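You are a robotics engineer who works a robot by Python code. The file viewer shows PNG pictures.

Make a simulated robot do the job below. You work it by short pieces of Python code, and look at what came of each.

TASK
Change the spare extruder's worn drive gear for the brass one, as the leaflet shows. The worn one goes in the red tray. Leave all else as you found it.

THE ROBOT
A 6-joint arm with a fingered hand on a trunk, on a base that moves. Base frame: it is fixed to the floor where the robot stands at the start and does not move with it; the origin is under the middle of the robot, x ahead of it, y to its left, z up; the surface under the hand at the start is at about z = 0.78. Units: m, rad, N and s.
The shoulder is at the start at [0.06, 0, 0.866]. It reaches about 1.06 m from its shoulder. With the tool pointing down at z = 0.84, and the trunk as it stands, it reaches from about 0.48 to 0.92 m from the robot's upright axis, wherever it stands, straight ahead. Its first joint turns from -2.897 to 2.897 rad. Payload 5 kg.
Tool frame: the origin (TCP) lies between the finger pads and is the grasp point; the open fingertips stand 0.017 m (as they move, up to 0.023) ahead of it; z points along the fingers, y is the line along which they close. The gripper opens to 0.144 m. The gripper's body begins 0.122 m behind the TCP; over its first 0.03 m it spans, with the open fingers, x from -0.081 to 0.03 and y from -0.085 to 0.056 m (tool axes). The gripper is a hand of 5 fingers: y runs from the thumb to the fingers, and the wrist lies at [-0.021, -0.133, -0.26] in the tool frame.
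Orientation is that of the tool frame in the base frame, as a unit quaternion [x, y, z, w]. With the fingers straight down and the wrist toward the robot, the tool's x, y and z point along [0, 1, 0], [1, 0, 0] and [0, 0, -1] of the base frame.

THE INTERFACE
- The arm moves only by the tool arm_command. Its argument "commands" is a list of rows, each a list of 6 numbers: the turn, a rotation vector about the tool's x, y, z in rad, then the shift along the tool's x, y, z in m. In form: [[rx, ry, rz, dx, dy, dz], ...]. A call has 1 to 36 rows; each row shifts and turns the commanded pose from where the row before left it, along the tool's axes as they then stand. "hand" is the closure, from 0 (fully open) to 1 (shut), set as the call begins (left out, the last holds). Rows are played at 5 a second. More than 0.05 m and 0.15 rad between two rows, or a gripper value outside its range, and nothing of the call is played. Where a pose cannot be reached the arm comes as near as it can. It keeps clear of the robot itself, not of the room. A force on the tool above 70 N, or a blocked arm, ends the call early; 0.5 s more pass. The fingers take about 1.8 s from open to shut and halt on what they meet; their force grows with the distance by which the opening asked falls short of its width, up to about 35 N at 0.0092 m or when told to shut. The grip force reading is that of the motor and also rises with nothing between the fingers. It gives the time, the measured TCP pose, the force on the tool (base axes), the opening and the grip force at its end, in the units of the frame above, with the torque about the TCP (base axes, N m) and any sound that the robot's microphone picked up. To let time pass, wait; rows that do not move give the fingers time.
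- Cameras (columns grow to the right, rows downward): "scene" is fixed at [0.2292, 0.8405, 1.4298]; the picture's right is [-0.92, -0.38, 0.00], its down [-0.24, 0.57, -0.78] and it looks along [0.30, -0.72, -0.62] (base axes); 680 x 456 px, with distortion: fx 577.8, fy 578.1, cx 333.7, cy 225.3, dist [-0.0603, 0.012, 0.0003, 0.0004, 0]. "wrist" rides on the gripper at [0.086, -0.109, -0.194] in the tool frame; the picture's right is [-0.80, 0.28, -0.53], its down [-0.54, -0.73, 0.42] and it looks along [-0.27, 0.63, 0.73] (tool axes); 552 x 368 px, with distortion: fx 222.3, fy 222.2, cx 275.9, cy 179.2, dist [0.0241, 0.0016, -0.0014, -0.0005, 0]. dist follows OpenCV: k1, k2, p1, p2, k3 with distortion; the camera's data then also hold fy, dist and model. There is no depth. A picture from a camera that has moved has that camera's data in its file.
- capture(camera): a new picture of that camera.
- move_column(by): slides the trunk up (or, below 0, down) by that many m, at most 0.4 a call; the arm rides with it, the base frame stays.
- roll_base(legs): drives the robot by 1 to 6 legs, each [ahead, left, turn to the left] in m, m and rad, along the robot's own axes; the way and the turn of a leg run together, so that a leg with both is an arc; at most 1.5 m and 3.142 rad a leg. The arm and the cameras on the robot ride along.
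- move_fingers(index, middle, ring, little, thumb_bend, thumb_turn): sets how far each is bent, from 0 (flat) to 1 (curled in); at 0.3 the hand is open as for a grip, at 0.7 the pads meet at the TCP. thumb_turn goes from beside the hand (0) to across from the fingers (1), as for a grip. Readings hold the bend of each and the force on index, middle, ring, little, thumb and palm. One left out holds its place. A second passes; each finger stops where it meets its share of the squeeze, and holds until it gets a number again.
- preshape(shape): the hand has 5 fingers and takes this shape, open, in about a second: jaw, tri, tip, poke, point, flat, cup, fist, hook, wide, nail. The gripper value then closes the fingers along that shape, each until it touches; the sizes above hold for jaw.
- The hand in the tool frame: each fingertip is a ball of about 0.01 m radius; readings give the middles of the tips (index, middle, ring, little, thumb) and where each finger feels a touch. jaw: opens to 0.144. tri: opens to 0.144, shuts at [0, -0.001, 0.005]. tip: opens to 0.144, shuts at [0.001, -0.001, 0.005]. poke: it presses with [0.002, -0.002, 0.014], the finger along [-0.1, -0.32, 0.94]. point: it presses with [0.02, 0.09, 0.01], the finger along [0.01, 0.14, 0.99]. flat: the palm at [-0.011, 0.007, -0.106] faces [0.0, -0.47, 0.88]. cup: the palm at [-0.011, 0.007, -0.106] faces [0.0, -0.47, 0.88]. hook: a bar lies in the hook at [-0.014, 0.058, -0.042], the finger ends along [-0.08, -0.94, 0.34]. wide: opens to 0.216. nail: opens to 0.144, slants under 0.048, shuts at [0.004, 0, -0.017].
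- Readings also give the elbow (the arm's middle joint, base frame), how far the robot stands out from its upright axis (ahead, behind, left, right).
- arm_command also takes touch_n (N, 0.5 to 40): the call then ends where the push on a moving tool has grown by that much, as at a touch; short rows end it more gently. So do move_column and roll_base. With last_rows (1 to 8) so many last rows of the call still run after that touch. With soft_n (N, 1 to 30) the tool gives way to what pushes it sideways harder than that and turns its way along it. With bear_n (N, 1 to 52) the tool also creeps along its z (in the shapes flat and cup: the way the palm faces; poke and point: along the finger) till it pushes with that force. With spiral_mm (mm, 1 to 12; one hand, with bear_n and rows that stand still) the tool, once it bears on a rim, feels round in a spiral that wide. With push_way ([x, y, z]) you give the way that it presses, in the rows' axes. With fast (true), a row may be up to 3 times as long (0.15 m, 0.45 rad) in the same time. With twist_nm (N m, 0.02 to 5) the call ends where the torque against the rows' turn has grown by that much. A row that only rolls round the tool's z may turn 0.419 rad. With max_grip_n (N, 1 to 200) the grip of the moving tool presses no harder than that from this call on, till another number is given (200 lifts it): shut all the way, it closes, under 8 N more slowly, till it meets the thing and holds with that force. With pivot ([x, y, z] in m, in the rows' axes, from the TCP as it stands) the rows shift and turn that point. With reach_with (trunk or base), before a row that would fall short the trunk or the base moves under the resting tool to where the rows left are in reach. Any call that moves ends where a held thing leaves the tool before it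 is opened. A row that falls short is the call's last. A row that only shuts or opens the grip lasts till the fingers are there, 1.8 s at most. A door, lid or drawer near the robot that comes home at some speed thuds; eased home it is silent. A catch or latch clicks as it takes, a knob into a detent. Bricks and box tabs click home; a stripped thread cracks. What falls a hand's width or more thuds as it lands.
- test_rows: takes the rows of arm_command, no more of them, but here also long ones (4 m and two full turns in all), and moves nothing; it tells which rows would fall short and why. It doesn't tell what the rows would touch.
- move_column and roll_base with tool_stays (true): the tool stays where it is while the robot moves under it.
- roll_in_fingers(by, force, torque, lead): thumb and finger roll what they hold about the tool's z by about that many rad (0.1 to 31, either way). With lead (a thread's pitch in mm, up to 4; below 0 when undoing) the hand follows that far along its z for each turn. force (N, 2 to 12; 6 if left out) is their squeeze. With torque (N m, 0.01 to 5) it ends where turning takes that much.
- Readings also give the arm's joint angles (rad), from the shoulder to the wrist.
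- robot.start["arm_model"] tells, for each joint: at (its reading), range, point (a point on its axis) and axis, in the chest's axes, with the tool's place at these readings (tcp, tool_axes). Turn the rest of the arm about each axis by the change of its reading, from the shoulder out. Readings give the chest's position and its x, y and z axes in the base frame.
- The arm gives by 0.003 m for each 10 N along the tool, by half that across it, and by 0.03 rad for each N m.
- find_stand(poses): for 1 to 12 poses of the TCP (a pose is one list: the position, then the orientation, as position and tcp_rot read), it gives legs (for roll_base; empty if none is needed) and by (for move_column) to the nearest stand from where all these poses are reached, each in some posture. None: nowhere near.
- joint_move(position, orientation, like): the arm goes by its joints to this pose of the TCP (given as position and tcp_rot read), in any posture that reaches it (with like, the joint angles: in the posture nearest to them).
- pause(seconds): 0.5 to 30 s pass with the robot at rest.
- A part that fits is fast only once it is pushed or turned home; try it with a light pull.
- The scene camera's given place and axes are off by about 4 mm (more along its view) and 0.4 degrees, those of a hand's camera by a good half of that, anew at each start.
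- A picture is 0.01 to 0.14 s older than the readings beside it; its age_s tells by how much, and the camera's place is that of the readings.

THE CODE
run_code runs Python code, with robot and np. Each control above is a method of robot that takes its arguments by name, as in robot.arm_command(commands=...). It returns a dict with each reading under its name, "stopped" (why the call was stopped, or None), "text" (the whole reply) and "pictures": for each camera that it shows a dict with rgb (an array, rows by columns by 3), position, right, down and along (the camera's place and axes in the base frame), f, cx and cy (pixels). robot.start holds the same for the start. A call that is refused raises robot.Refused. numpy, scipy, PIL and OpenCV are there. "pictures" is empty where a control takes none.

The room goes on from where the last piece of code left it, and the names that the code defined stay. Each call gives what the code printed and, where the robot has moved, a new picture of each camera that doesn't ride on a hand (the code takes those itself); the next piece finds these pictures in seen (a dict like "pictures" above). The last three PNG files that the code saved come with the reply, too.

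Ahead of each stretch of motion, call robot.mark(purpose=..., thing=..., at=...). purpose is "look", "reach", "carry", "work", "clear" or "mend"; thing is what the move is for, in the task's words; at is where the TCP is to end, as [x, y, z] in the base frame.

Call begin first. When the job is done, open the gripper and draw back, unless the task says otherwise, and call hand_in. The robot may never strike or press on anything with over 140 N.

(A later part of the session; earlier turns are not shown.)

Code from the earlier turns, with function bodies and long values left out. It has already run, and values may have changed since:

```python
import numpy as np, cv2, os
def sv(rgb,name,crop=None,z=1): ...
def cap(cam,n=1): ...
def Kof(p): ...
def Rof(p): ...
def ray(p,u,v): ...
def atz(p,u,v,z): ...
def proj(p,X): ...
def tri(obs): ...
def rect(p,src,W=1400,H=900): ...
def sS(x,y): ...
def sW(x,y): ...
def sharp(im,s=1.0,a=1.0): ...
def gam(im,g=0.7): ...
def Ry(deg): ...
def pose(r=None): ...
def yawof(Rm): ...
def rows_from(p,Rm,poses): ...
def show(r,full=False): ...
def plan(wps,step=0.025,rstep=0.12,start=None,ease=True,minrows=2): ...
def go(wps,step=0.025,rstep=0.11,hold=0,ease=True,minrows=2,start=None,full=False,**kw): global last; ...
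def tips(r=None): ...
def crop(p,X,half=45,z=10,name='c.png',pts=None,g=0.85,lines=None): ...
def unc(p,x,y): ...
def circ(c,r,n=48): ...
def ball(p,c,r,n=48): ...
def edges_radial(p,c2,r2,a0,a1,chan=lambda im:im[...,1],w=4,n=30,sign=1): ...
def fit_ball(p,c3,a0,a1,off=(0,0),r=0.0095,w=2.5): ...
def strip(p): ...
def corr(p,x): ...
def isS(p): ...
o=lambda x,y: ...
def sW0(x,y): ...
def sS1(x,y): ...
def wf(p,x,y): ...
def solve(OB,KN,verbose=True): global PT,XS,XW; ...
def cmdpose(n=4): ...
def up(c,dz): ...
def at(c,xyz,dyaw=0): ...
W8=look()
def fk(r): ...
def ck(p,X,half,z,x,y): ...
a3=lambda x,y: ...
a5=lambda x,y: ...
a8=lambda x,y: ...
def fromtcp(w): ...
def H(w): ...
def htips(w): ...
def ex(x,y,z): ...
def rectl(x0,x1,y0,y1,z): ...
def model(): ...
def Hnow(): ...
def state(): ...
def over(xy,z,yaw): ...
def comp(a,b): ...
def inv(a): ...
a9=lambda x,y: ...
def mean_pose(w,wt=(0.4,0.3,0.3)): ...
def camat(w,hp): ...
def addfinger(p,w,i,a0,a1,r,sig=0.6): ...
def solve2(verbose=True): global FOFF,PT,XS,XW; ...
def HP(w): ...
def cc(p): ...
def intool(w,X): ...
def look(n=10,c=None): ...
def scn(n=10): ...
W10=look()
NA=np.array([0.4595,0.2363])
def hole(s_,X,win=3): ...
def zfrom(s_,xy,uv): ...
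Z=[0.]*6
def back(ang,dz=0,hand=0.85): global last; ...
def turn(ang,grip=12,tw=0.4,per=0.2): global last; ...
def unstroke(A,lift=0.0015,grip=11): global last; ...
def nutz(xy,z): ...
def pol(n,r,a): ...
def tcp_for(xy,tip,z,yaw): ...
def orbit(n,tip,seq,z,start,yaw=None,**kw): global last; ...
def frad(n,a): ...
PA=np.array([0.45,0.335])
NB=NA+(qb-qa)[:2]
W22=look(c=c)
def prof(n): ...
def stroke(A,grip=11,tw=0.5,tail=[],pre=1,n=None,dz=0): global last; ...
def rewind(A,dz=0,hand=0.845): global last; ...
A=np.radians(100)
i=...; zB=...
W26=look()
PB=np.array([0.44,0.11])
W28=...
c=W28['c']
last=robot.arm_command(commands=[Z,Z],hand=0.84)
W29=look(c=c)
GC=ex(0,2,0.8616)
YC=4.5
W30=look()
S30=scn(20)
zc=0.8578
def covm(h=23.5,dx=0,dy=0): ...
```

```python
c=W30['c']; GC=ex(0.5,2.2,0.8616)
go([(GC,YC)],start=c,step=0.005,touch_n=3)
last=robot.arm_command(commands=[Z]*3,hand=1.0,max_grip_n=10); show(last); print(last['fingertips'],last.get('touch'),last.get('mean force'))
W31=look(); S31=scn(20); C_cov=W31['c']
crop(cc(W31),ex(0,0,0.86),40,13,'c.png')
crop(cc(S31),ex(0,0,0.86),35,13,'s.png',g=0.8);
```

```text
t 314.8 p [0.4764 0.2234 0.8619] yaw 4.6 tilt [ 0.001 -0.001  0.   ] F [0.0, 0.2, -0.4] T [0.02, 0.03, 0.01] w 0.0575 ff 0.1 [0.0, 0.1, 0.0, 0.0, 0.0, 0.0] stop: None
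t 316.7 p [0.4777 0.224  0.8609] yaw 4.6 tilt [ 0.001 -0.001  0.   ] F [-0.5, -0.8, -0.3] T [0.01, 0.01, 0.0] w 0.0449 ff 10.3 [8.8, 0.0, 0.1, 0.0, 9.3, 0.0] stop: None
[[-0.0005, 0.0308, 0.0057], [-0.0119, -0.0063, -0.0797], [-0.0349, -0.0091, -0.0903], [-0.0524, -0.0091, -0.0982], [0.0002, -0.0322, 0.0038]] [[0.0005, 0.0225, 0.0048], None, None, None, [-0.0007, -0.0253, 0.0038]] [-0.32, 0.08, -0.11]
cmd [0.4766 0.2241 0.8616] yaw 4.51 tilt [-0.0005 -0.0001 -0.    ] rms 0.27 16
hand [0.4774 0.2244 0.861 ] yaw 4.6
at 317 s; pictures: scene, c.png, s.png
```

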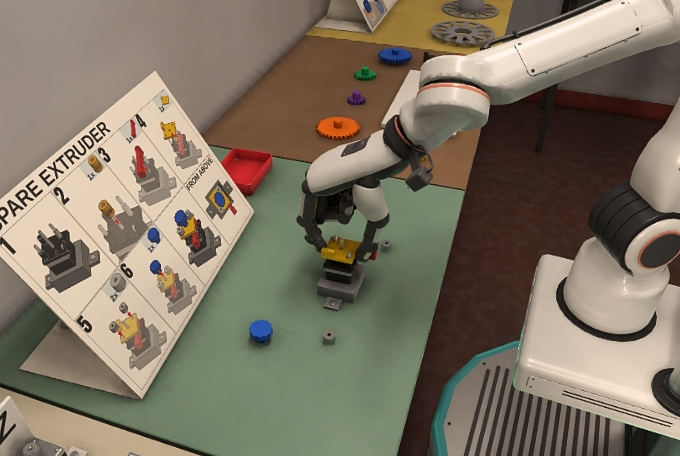

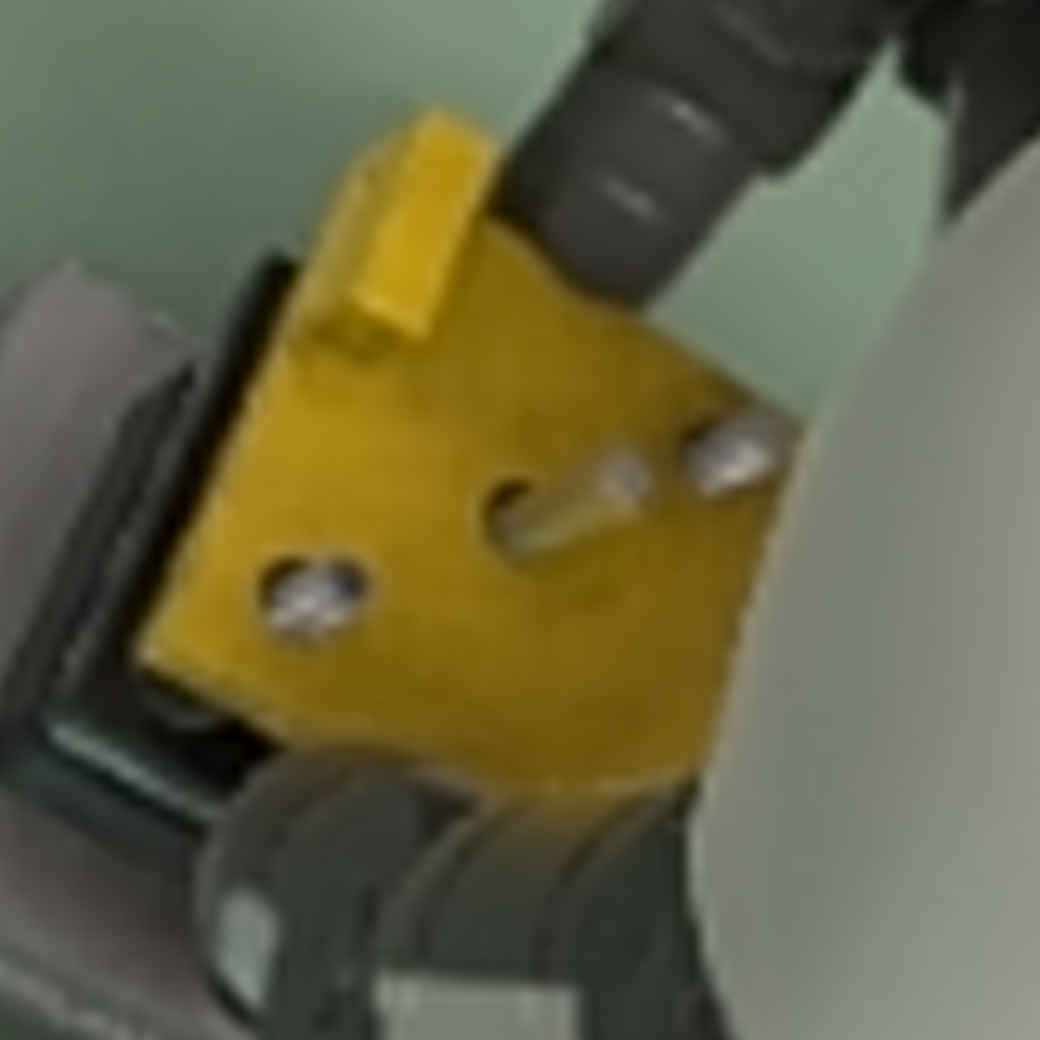

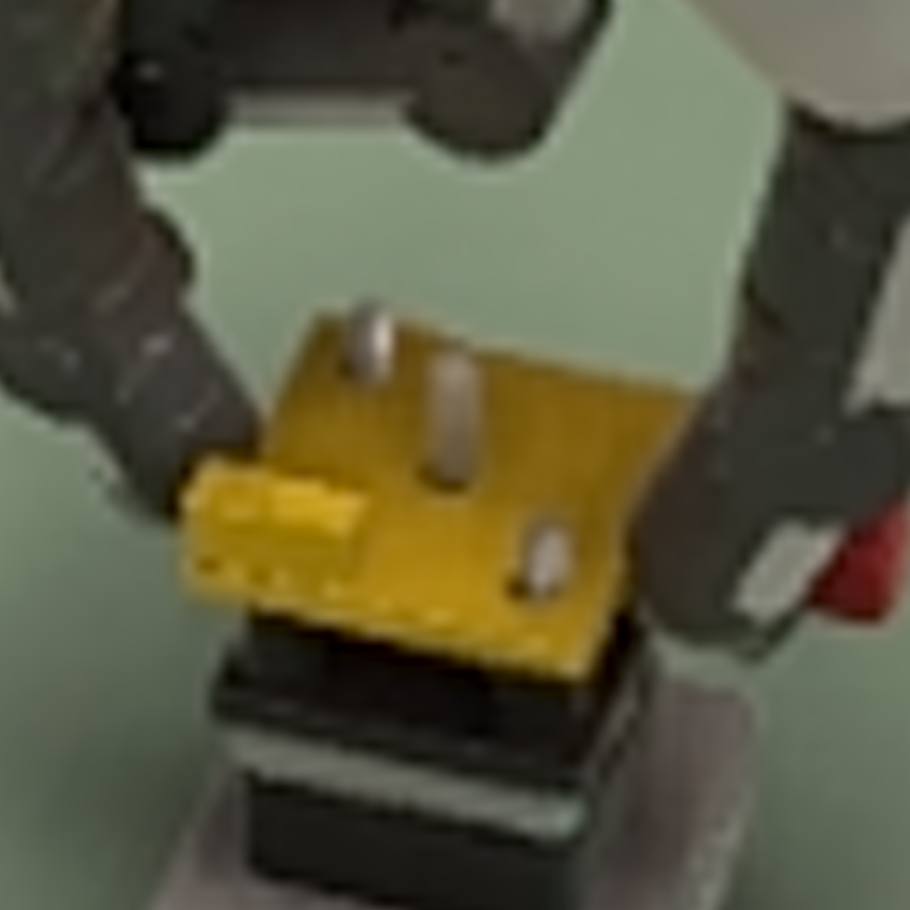

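```python
c=C_cov
robot.mark(purpose='work',thing='yellow cover',at=(c[0]+[0,0,0.03]).tolist())
go([up(c,0.030)],step=0.004,start=c,touch_n=6); print(last.get('touch'),last.get('heard'))
W32=look(); S32=scn(20)
crop(cc(W32),ex(0,0,0.875),50,11,'c.png')
crop(cc(S32),ex(0,0,0.865),35,13,'s.png',g=0.7);
```

```text
t 319.1 p [0.4772 0.2236 0.8924] yaw 4.6 tilt [ 0.002 -0.004  0.   ] F [0.2, 0.0, -0.6] T [-0.03, -0.02, 0.01] w 0.0433 ff 10.2 [8.7, 0.0, 0.1, 0.1, 8.6, 0.1] stop: None
[[0.0007, 0.0233, 0.0042], None, None, None, [-0.0019, -0.0245, 0.0041]] None
cmd [0.4766 0.2242 0.8916] yaw 4.52 tilt [-0.0004 -0.0002 -0.    ] rms 0.27 16
hand [0.477  0.2243 0.8917] yaw 4.6
at 319 s; pictures: scene, c.png, s.png
```

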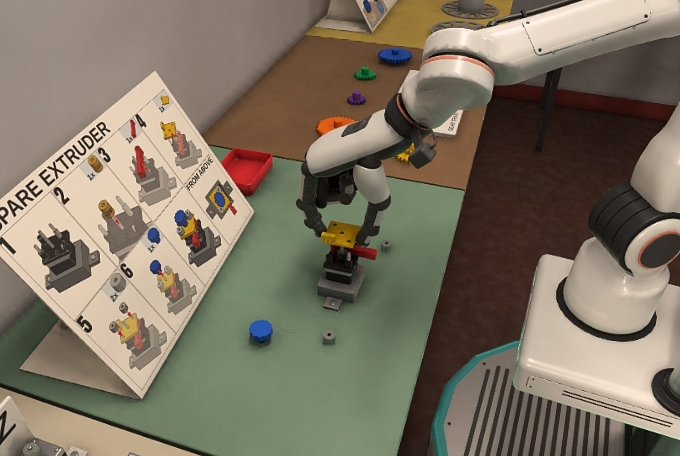

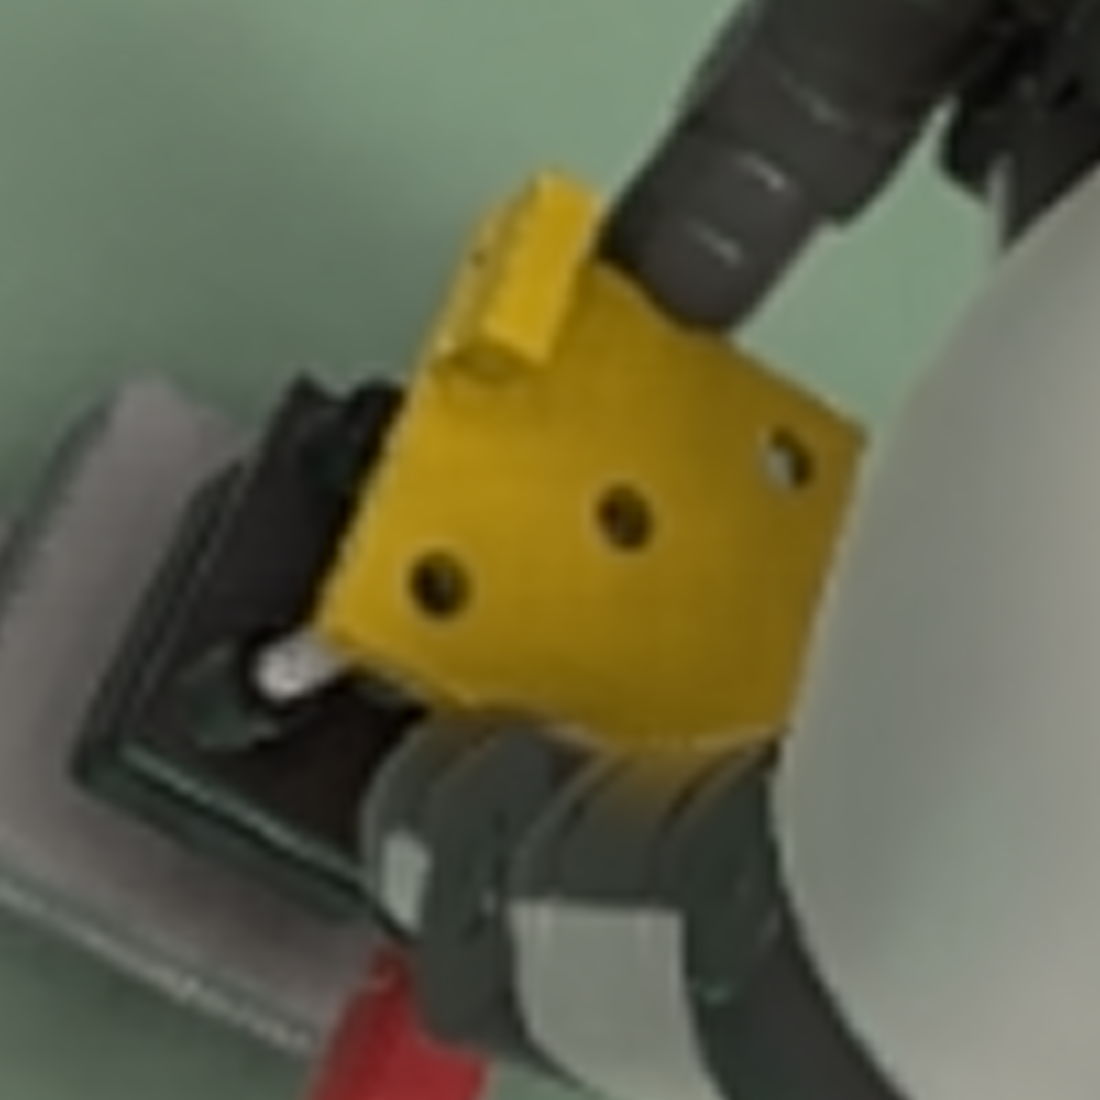

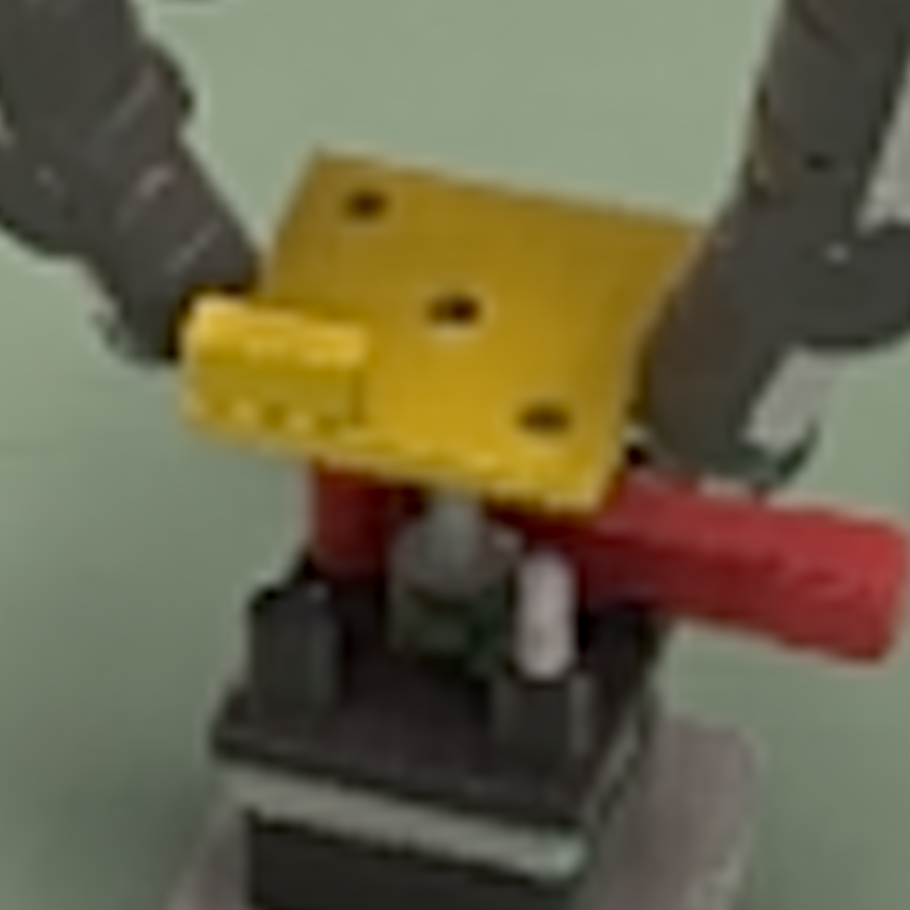

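```python
def wk(w,X,half,z,x,y):
    u,v=proj(cc(w),X)[0]; return (cc(w),int(round(u))-half+(x-(z-1)/2)/z,int(round(v))-half+(y-(z-1)/2)/z)
uvA=hole(S30,[0.4505,0.335,0.7925]); uvB=hole(S30,[0.44,0.11,0.7925])
XA,e=tri([(cc(S30),*uvA),wk(W22,[*PA,0.79],30,14,440,437)]); print(XA,e)
XB,e=tri([(cc(S30),*uvB),wk(W29,[*PB,0.79],25,14,365,352)]); print(XB,e)
c=W32['c']; T=np.array([XA[0]+0.0003,XA[1],0.808])
wps=[([0.47,0.255,0.897],YC),([0.452,0.325,0.86],YC),(T,YC)]
t=robot.test_rows(commands=plan(wps+[(T-[0,0,0.012],YC)],start=c)); print(t['text'])
if 'every row is in reach' in t['text']:
    robot.mark(purpose='carry',thing='yellow cover',at=[T[0],T[1],0.7995])
    go(wps,start=c,step=0.02); print(last['joint angles'])
    c=cmdpose()
    go([up(c,-0.013)],step=0.001,ease=False,start=c,touch_n=2.0); print(last.get('touch'))
    W33=look(); S33=scn(30)
    crop(cc(W33),[T[0],T[1],0.795],45,10,'c.png'); sv(W33['rgb'],'w.png',z=2)
    crop(cc(S33),ex(-5,0,0.855),32,16,'s.png',g=0.6);
```

```text
[0.4483 0.33   0.8047] [np.float64(0.004982137714416747), np.float64(0.004982137714416763)]
[0.4401 0.11   0.7923] [np.float64(0.00020574088380423454), np.float64(0.00020574088380424864)]
every row is in reach
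fingertips at the last pose, as now bent (base frame): [[0.48, 0.332, 0.79], [0.447, 0.318, 0.88], [0.446, 0.293, 0.889], [0.446, 0.276, 0.896], [0.416, 0.326, 0.792]]
t 322.3 p [0.449  0.3304 0.8071] yaw 4.6 tilt [ 0.001  0.001 -0.   ] F [-0.5, 0.3, 0.3] T [0.0, 0.01, -0.01] w 0.0435 ff 10.2 [8.8, 0.0, 0.0, 0.0, 8.9, 0.1] stop: None
[-0.855, -0.08, 0.0, 2.126, -0.904, 0.841, 0.993]
cmd [0.4489 0.33   0.808 ] yaw 4.48 tilt [ 0.0002 -0.0006  0.    ] rms 0.26 16
t 325.1 p [0.4484 0.3296 0.8002] yaw 4.6 tilt [ 0.001 -0.001  0.   ] F [0.9, 0.3, 0.6] T [-0.02, -0.02, 0.0] w 0.0431 ff 9.9 [9.0, 0.0, 0.0, 0.1, 9.0, 0.0] stop: stopped in row 11: the force on the tool changed by as much as was asked; the commanded pose now lies on the row's line, as far along as the tool got
[[-0.0002, 0.0242, 0.0043], None, None, None, [0.0002, -0.024, 0.0044]]
cmd [0.4489 0.33   0.8002] yaw 4.48 tilt [ 0.0003 -0.0003  0.    ] rms 0.29 16
hand [0.4489 0.3299 0.8001] yaw 4.6
at 325 s; pictures: scene, c.png, w.png, s.png
```

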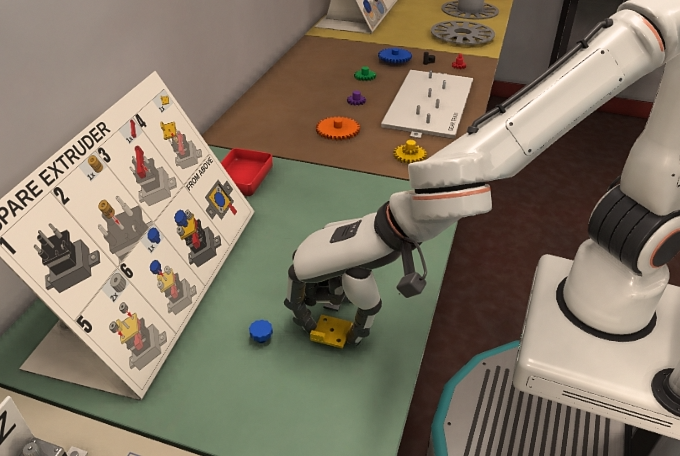

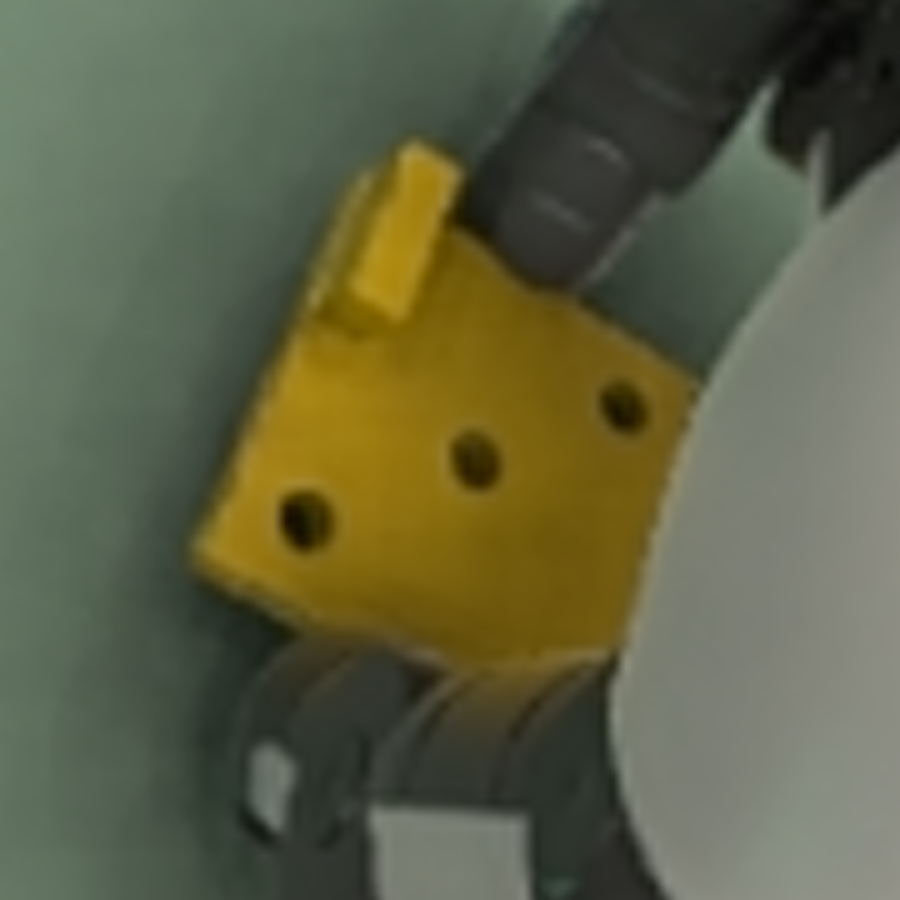

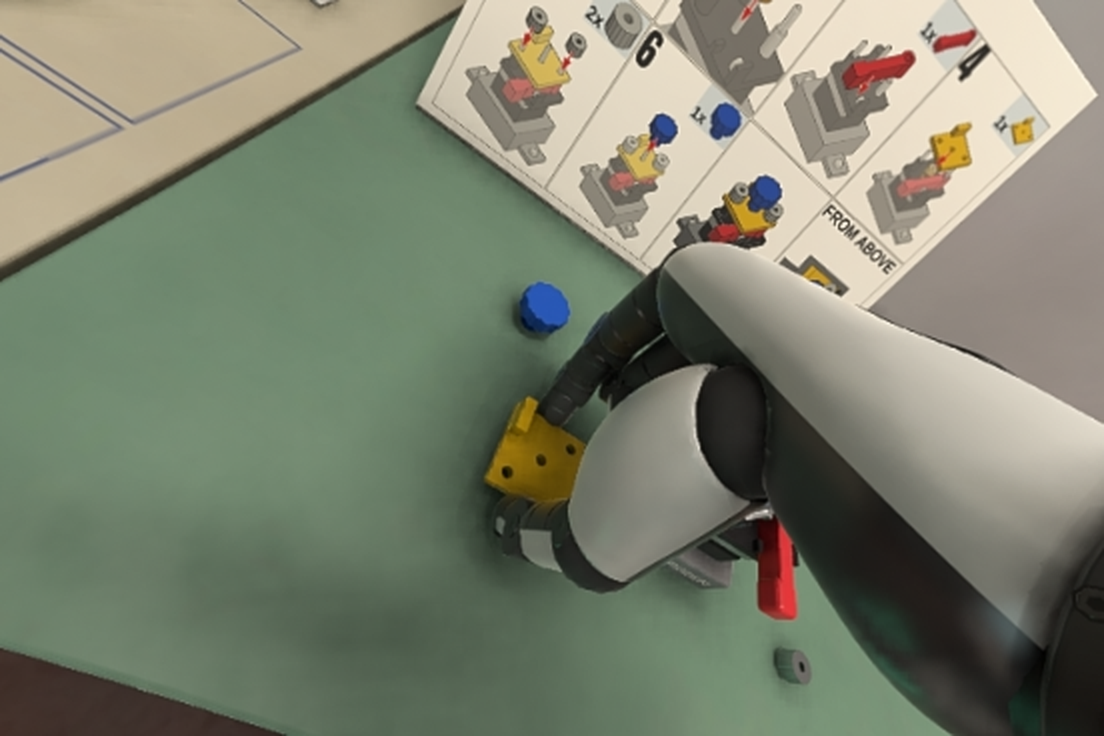

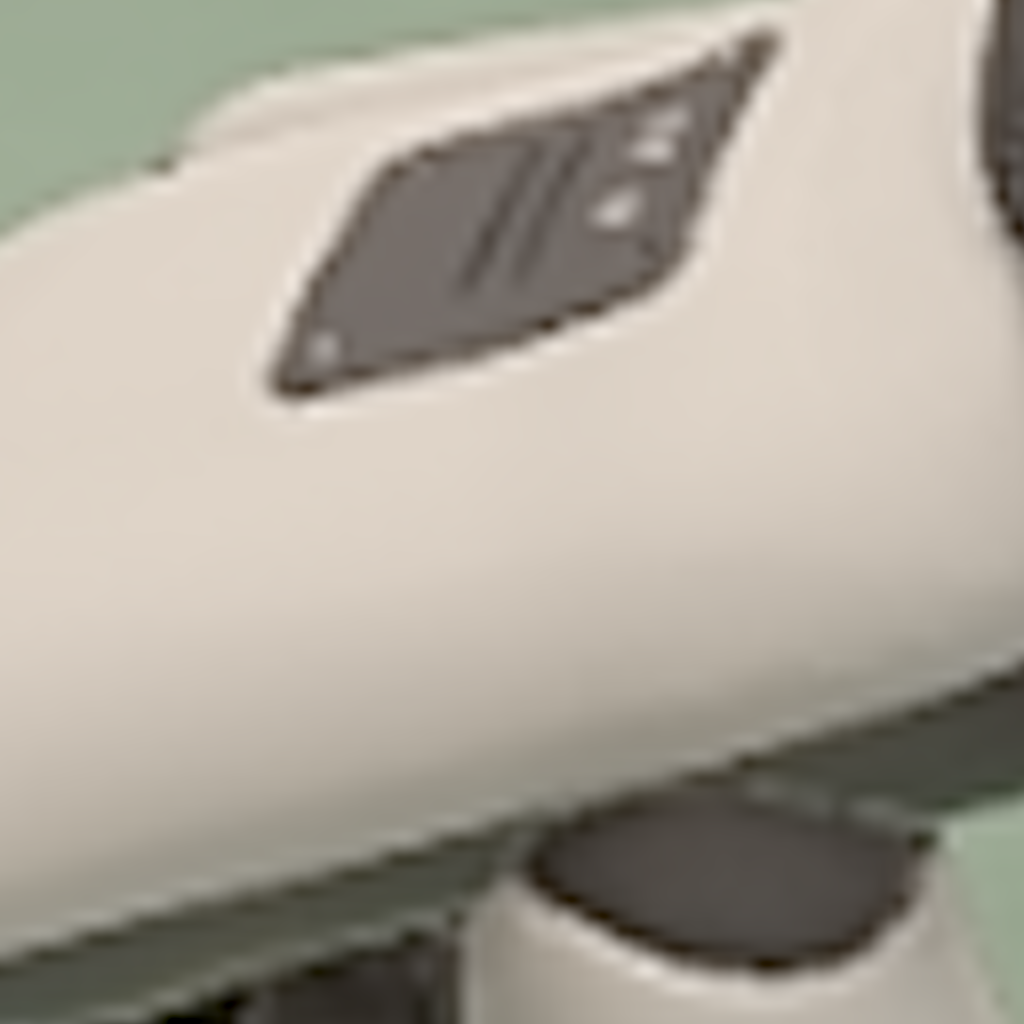

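```python
print(uvA,proj(cc(S30),[0.4505,0.335,0.7925]))
q=atz(*wk(W22,[*PA,0.79],30,14,440,437),0.7924); print(q)
crop(cc(S30),q,12,30,'s.png',pts=[q],g=0.7)
hs=[atz(*wk(W33,[T[0],T[1],0.795],45,10,x,y),0.797) for x,y in ((307,521),(475,461),(624,408))]; print(hs, np.linalg.norm(hs[0]-hs[2]))
```

```text
[328.7237 324.6946] [[328.4987 334.9129]]
[0.4501 0.3338 0.7924]
[array([0.4322, 0.3421, 0.797 ]), array([0.4488, 0.3281, 0.797 ]), array([0.4654, 0.3141, 0.797 ])] 0.043422527524268395
at 325 s; pictures: s.png
```

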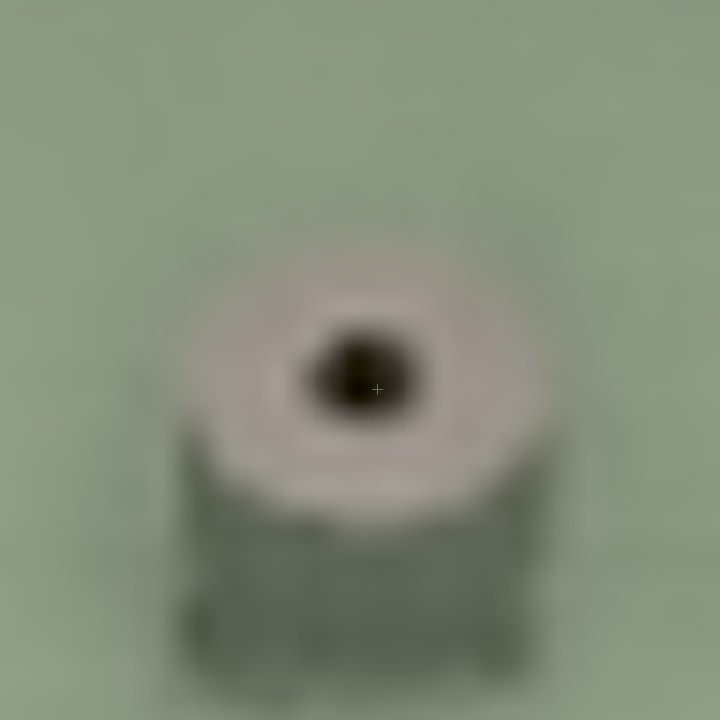

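```python
c=W33['c']; CP_cov=c
robot.mark(purpose='clear',thing='yellow cover',at=[0.449,0.33,0.83])
last=robot.arm_command(commands=[Z,Z],hand=0.6); show(last)
W34=look(c=c); crop(cc(W34),[T[0],T[1],0.795],45,10,'a.png')
GL=ex(-14,-15.5,0.857)
robot.mark(purpose='reach',thing='red lever',at=GL.tolist())
go([([0.449,0.33,0.835],YC),([0.452,0.305,0.895],YC),(GL+[0,0.01,0.048],YC),(GL+[0,0,0.04],YC)],start=c,step=0.02,hand=0.42)
W35=look(20); S35=scn(30)
crop(cc(W35),ex(-8,-5,0.85),48,14,'c.png',g=0.7)
crop(cc(S35),ex(-8,0,0.855),36,16,'s.png',g=0.6);
```

```text
t 326.8 p [0.4483 0.3304 0.8   ] yaw 4.6 tilt [ 0.001  0.001 -0.   ] F [0.7, 0.1, -0.3] T [0.03, -0.02, -0.01] w 0.0574 ff 0.1 [0.0, 0.0, 0.0, 0.0, 0.1, 0.1] stop: None
hand [0.4488 0.3304 0.8002] yaw 4.5
t 329.8 p [0.4638 0.2055 0.8995] yaw 4.5 tilt [0. 0. 0.] F [0.7, -0.1, -0.9] T [0.01, -0.01, 0.0] w 0.0806 ff 0.1 [0.0, 0.1, 0.1, 0.0, 0.0, 0.1] stop: None
cmd [0.4633 0.2055 0.8969] yaw 4.50 tilt [-0.0001 -0.0001 -0.    ] rms 0.27 16
hand [0.4635 0.2054 0.8984] yaw 4.6
at 330 s; pictures: scene, a.png, c.png, s.png
```

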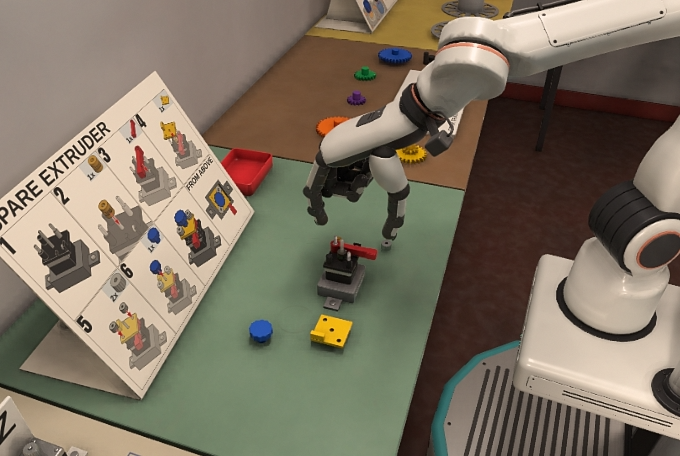

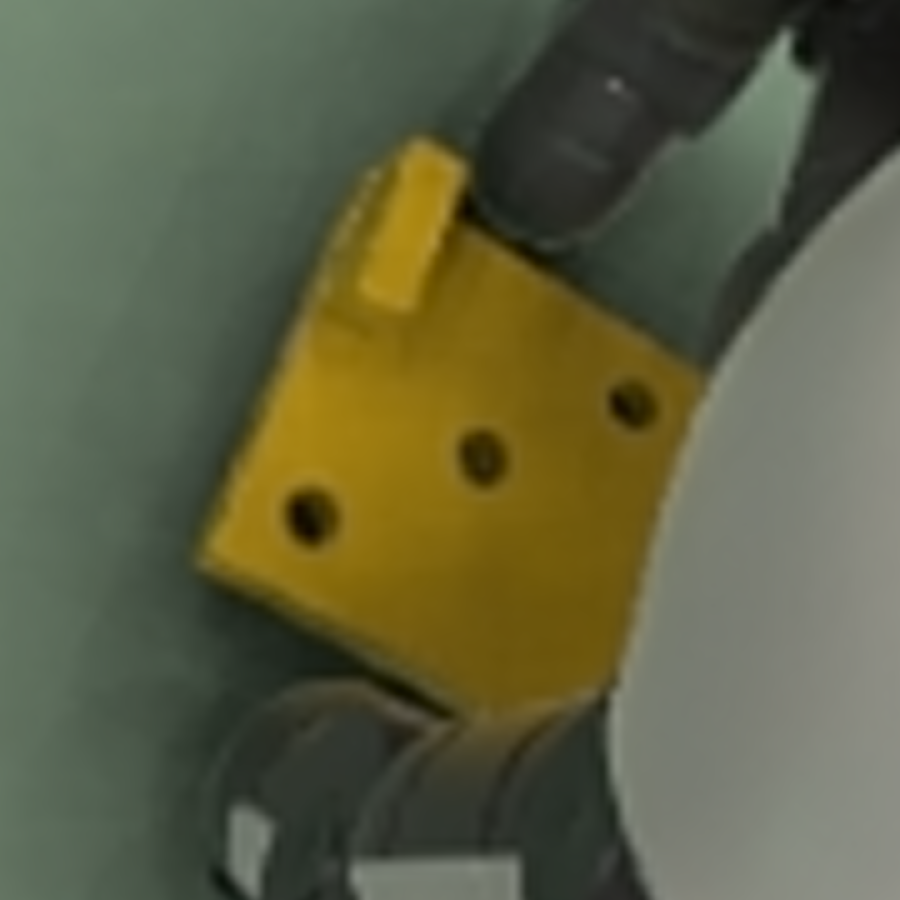

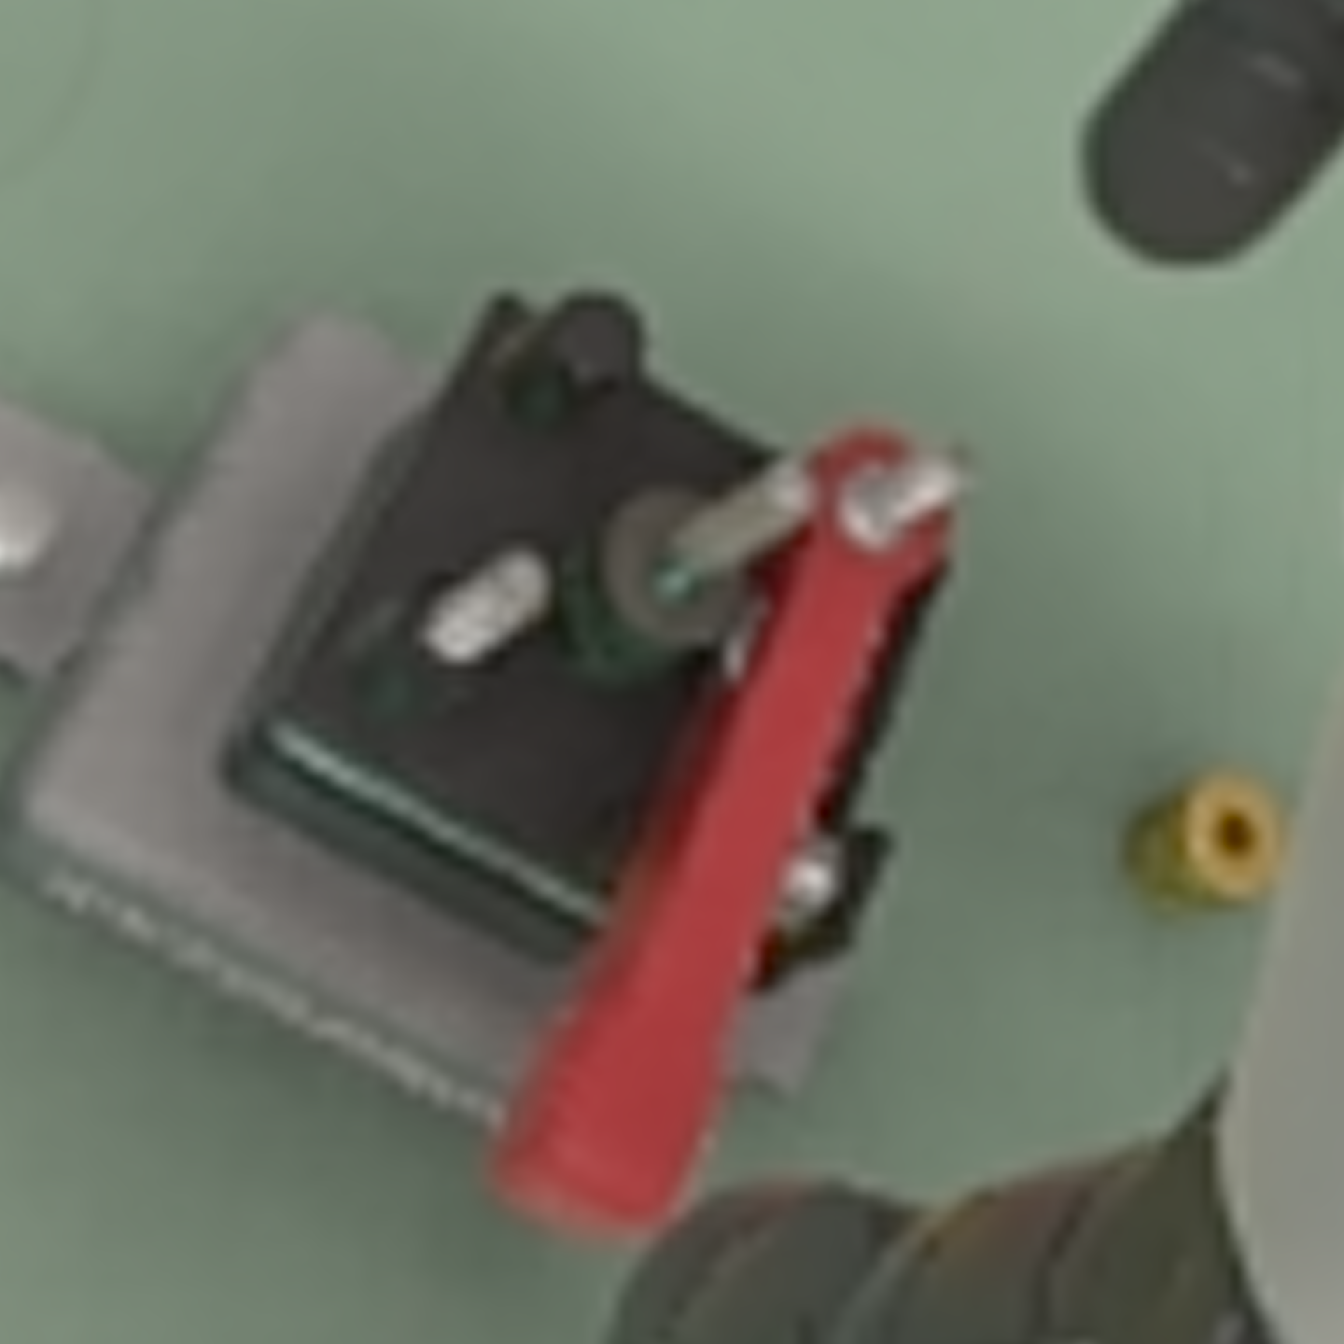

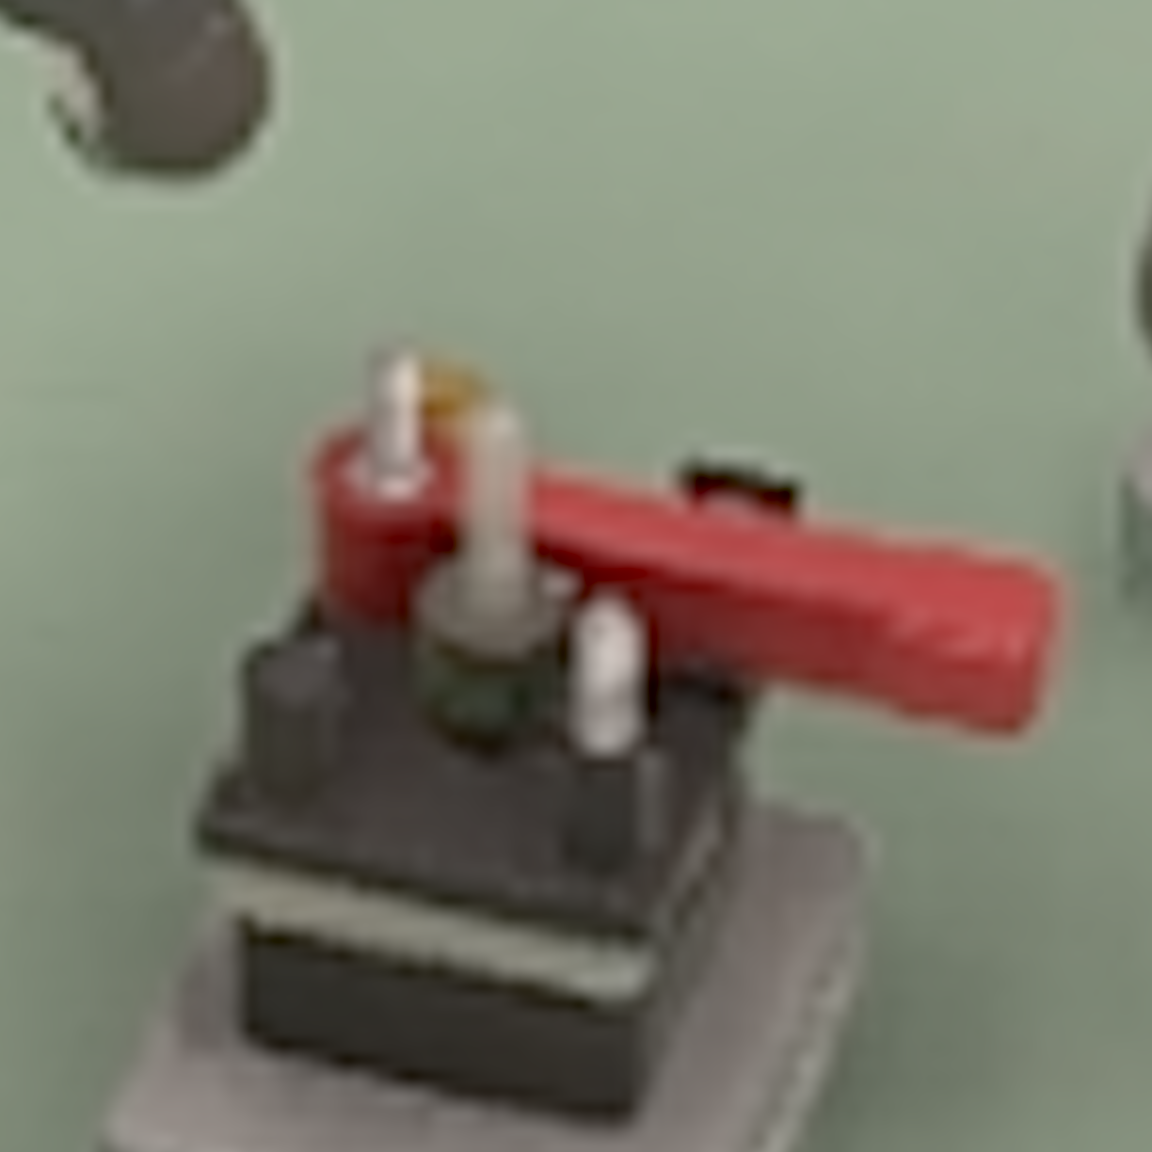

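```python
zl=0.853; zp=0.8405
def levm(dz=0):
    return [circ([*NB,zl+dz],.007),rectl(-37,15.5,-20.3,-10.7,zl+dz),rectl(-52,-37,-22,-9,zl+dz),rectl(-52,-37,-22,-9,zl-0.012+dz)]
base=[circ(ex(0,0,0.852),.0065),circ(ex(0,0,zp),.0065),circ(ex(15.5,15.5,0.854),.004),rectl(-24,24,-30,24,zp)]
crop(cc(W35),ex(-8,-5,0.85),48,14,'c.png',g=0.7,lines=levm()+base)
crop(cc(S35),ex(-8,0,0.855),36,16,'s.png',g=0.6,lines=levm()+base)
gw=wk(W35,ex(-8,-5,0.85),48,14,1233,836)
XG,e=tri([gw,(cc(W8),519/2-.25+1.5,669/2-.25),(cc(W10),489/2.5-.3,902/2.5-.3)]); print(XG,e,atz(*gw,0.7935))
crop(cc(W10),XG,15,20,'a.png',pts=[XG]);
```

```text
[0.5187 0.1333 0.7934] [np.float64(7.704735070570282e-05), np.float64(6.0228336374373e-05), np.float64(7.619409380256783e-05)] [0.5186 0.1333 0.7935]
at 330 s; pictures: c.png, s.png, a.png
```

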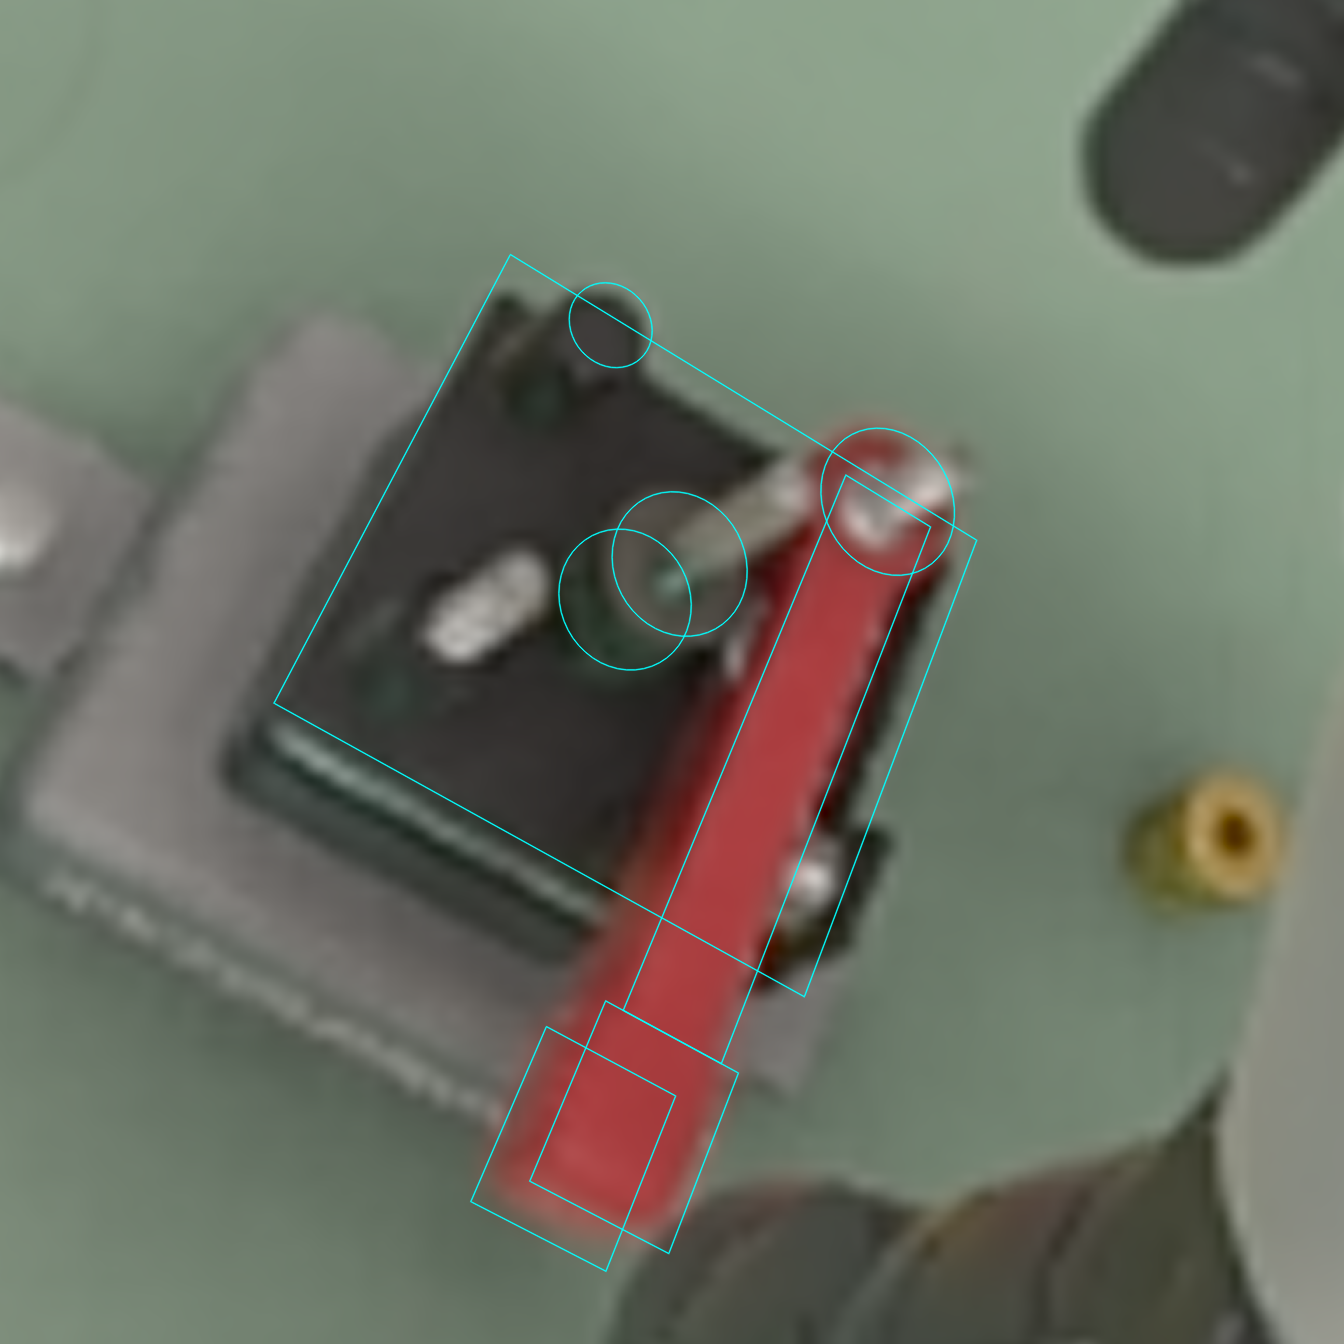

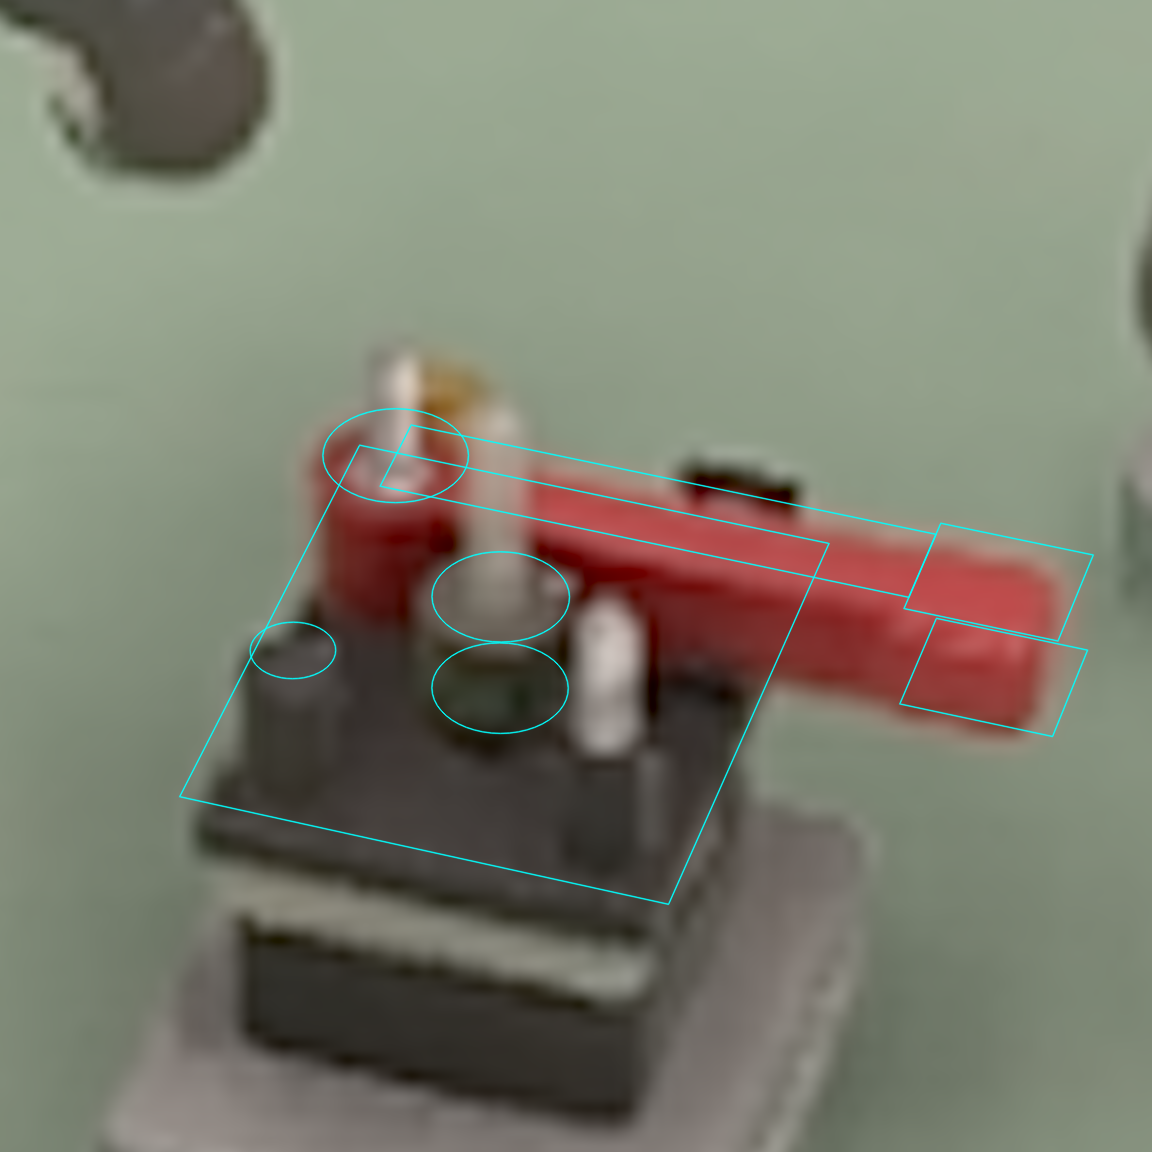

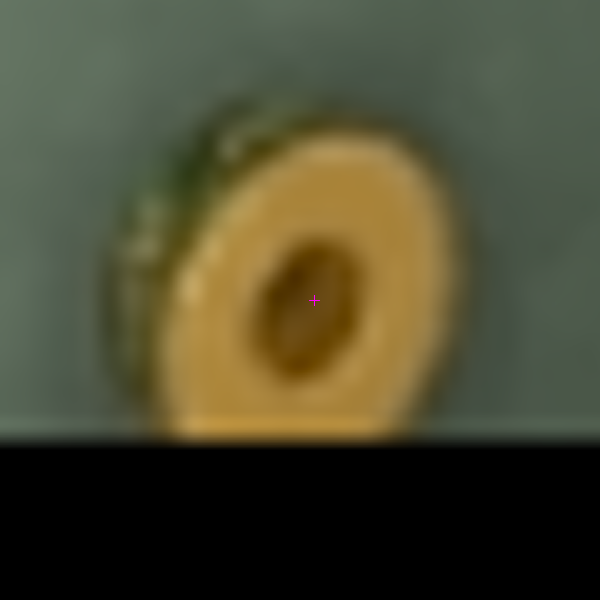

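```python
c=W35['c']; GL=ex(-13.2,-15.3,0.8553)
robot.mark(purpose='reach',thing='red lever',at=GL.tolist())
go([(GL+[0,0,0.015],YC),(GL,YC)],start=c,step=0.006,touch_n=3)
W36=look(); S36=scn()
last=robot.arm_command(commands=[Z]*3,hand=1.0,max_grip_n=10); show(last); print(last['fingertips'],last.get('touch'),last.get('mean force'))
W37=look(); S37=scn(20); C_lev=W37['c']
crop(cc(W37),ex(-13,-10,0.85),55,11,'c.png',g=0.7)
crop(cc(S37),ex(-12,-5,0.86),48,12,'s.png',g=0.6);
```

```text
t 332.1 p [0.4641 0.2054 0.8549] yaw 4.5 tilt [-0.001 -0.001 -0.   ] F [-0.2, 0.0, 1.2] T [-0.02, -0.02, 0.01] w 0.0806 ff 0.0 [0.1, 0.1, 0.1, 0.1, 0.0, 0.0] stop: None
cmd [0.4642 0.2056 0.8554] yaw 4.49 tilt [-0.0001  0.0004  0.    ] rms 0.27 16
hand [0.4644 0.206  0.8554] yaw 4.6
t 333.6 p [0.4658 0.2047 0.8559] yaw 4.5 tilt [-0.001 -0.001 -0.   ] F [-1.3, 0.2, -0.2] T [0.04, 0.02, -0.03] w 0.0664 ff 10.0 [10.3, 0.0, 0.1, 0.1, 10.4, 0.1] stop: None
[[-0.0008, 0.0433, 0.0058], [-0.012, -0.0061, -0.0757], [-0.0349, -0.0104, -0.0874], [-0.0507, -0.0099, -0.0949], [0.0003, -0.0455, 0.0039]] [[0.0, 0.0359, 0.005], None, None, None, [0.0005, -0.0381, 0.0036]] [-0.03, -0.1, -0.04]
cmd [0.4642 0.2056 0.8554] yaw 4.49 tilt [-0.0001  0.0004  0.    ] rms 0.27 16
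hand [0.4647 0.2055 0.8554] yaw 4.5
at 334 s; pictures: scene, c.png, s.png
```

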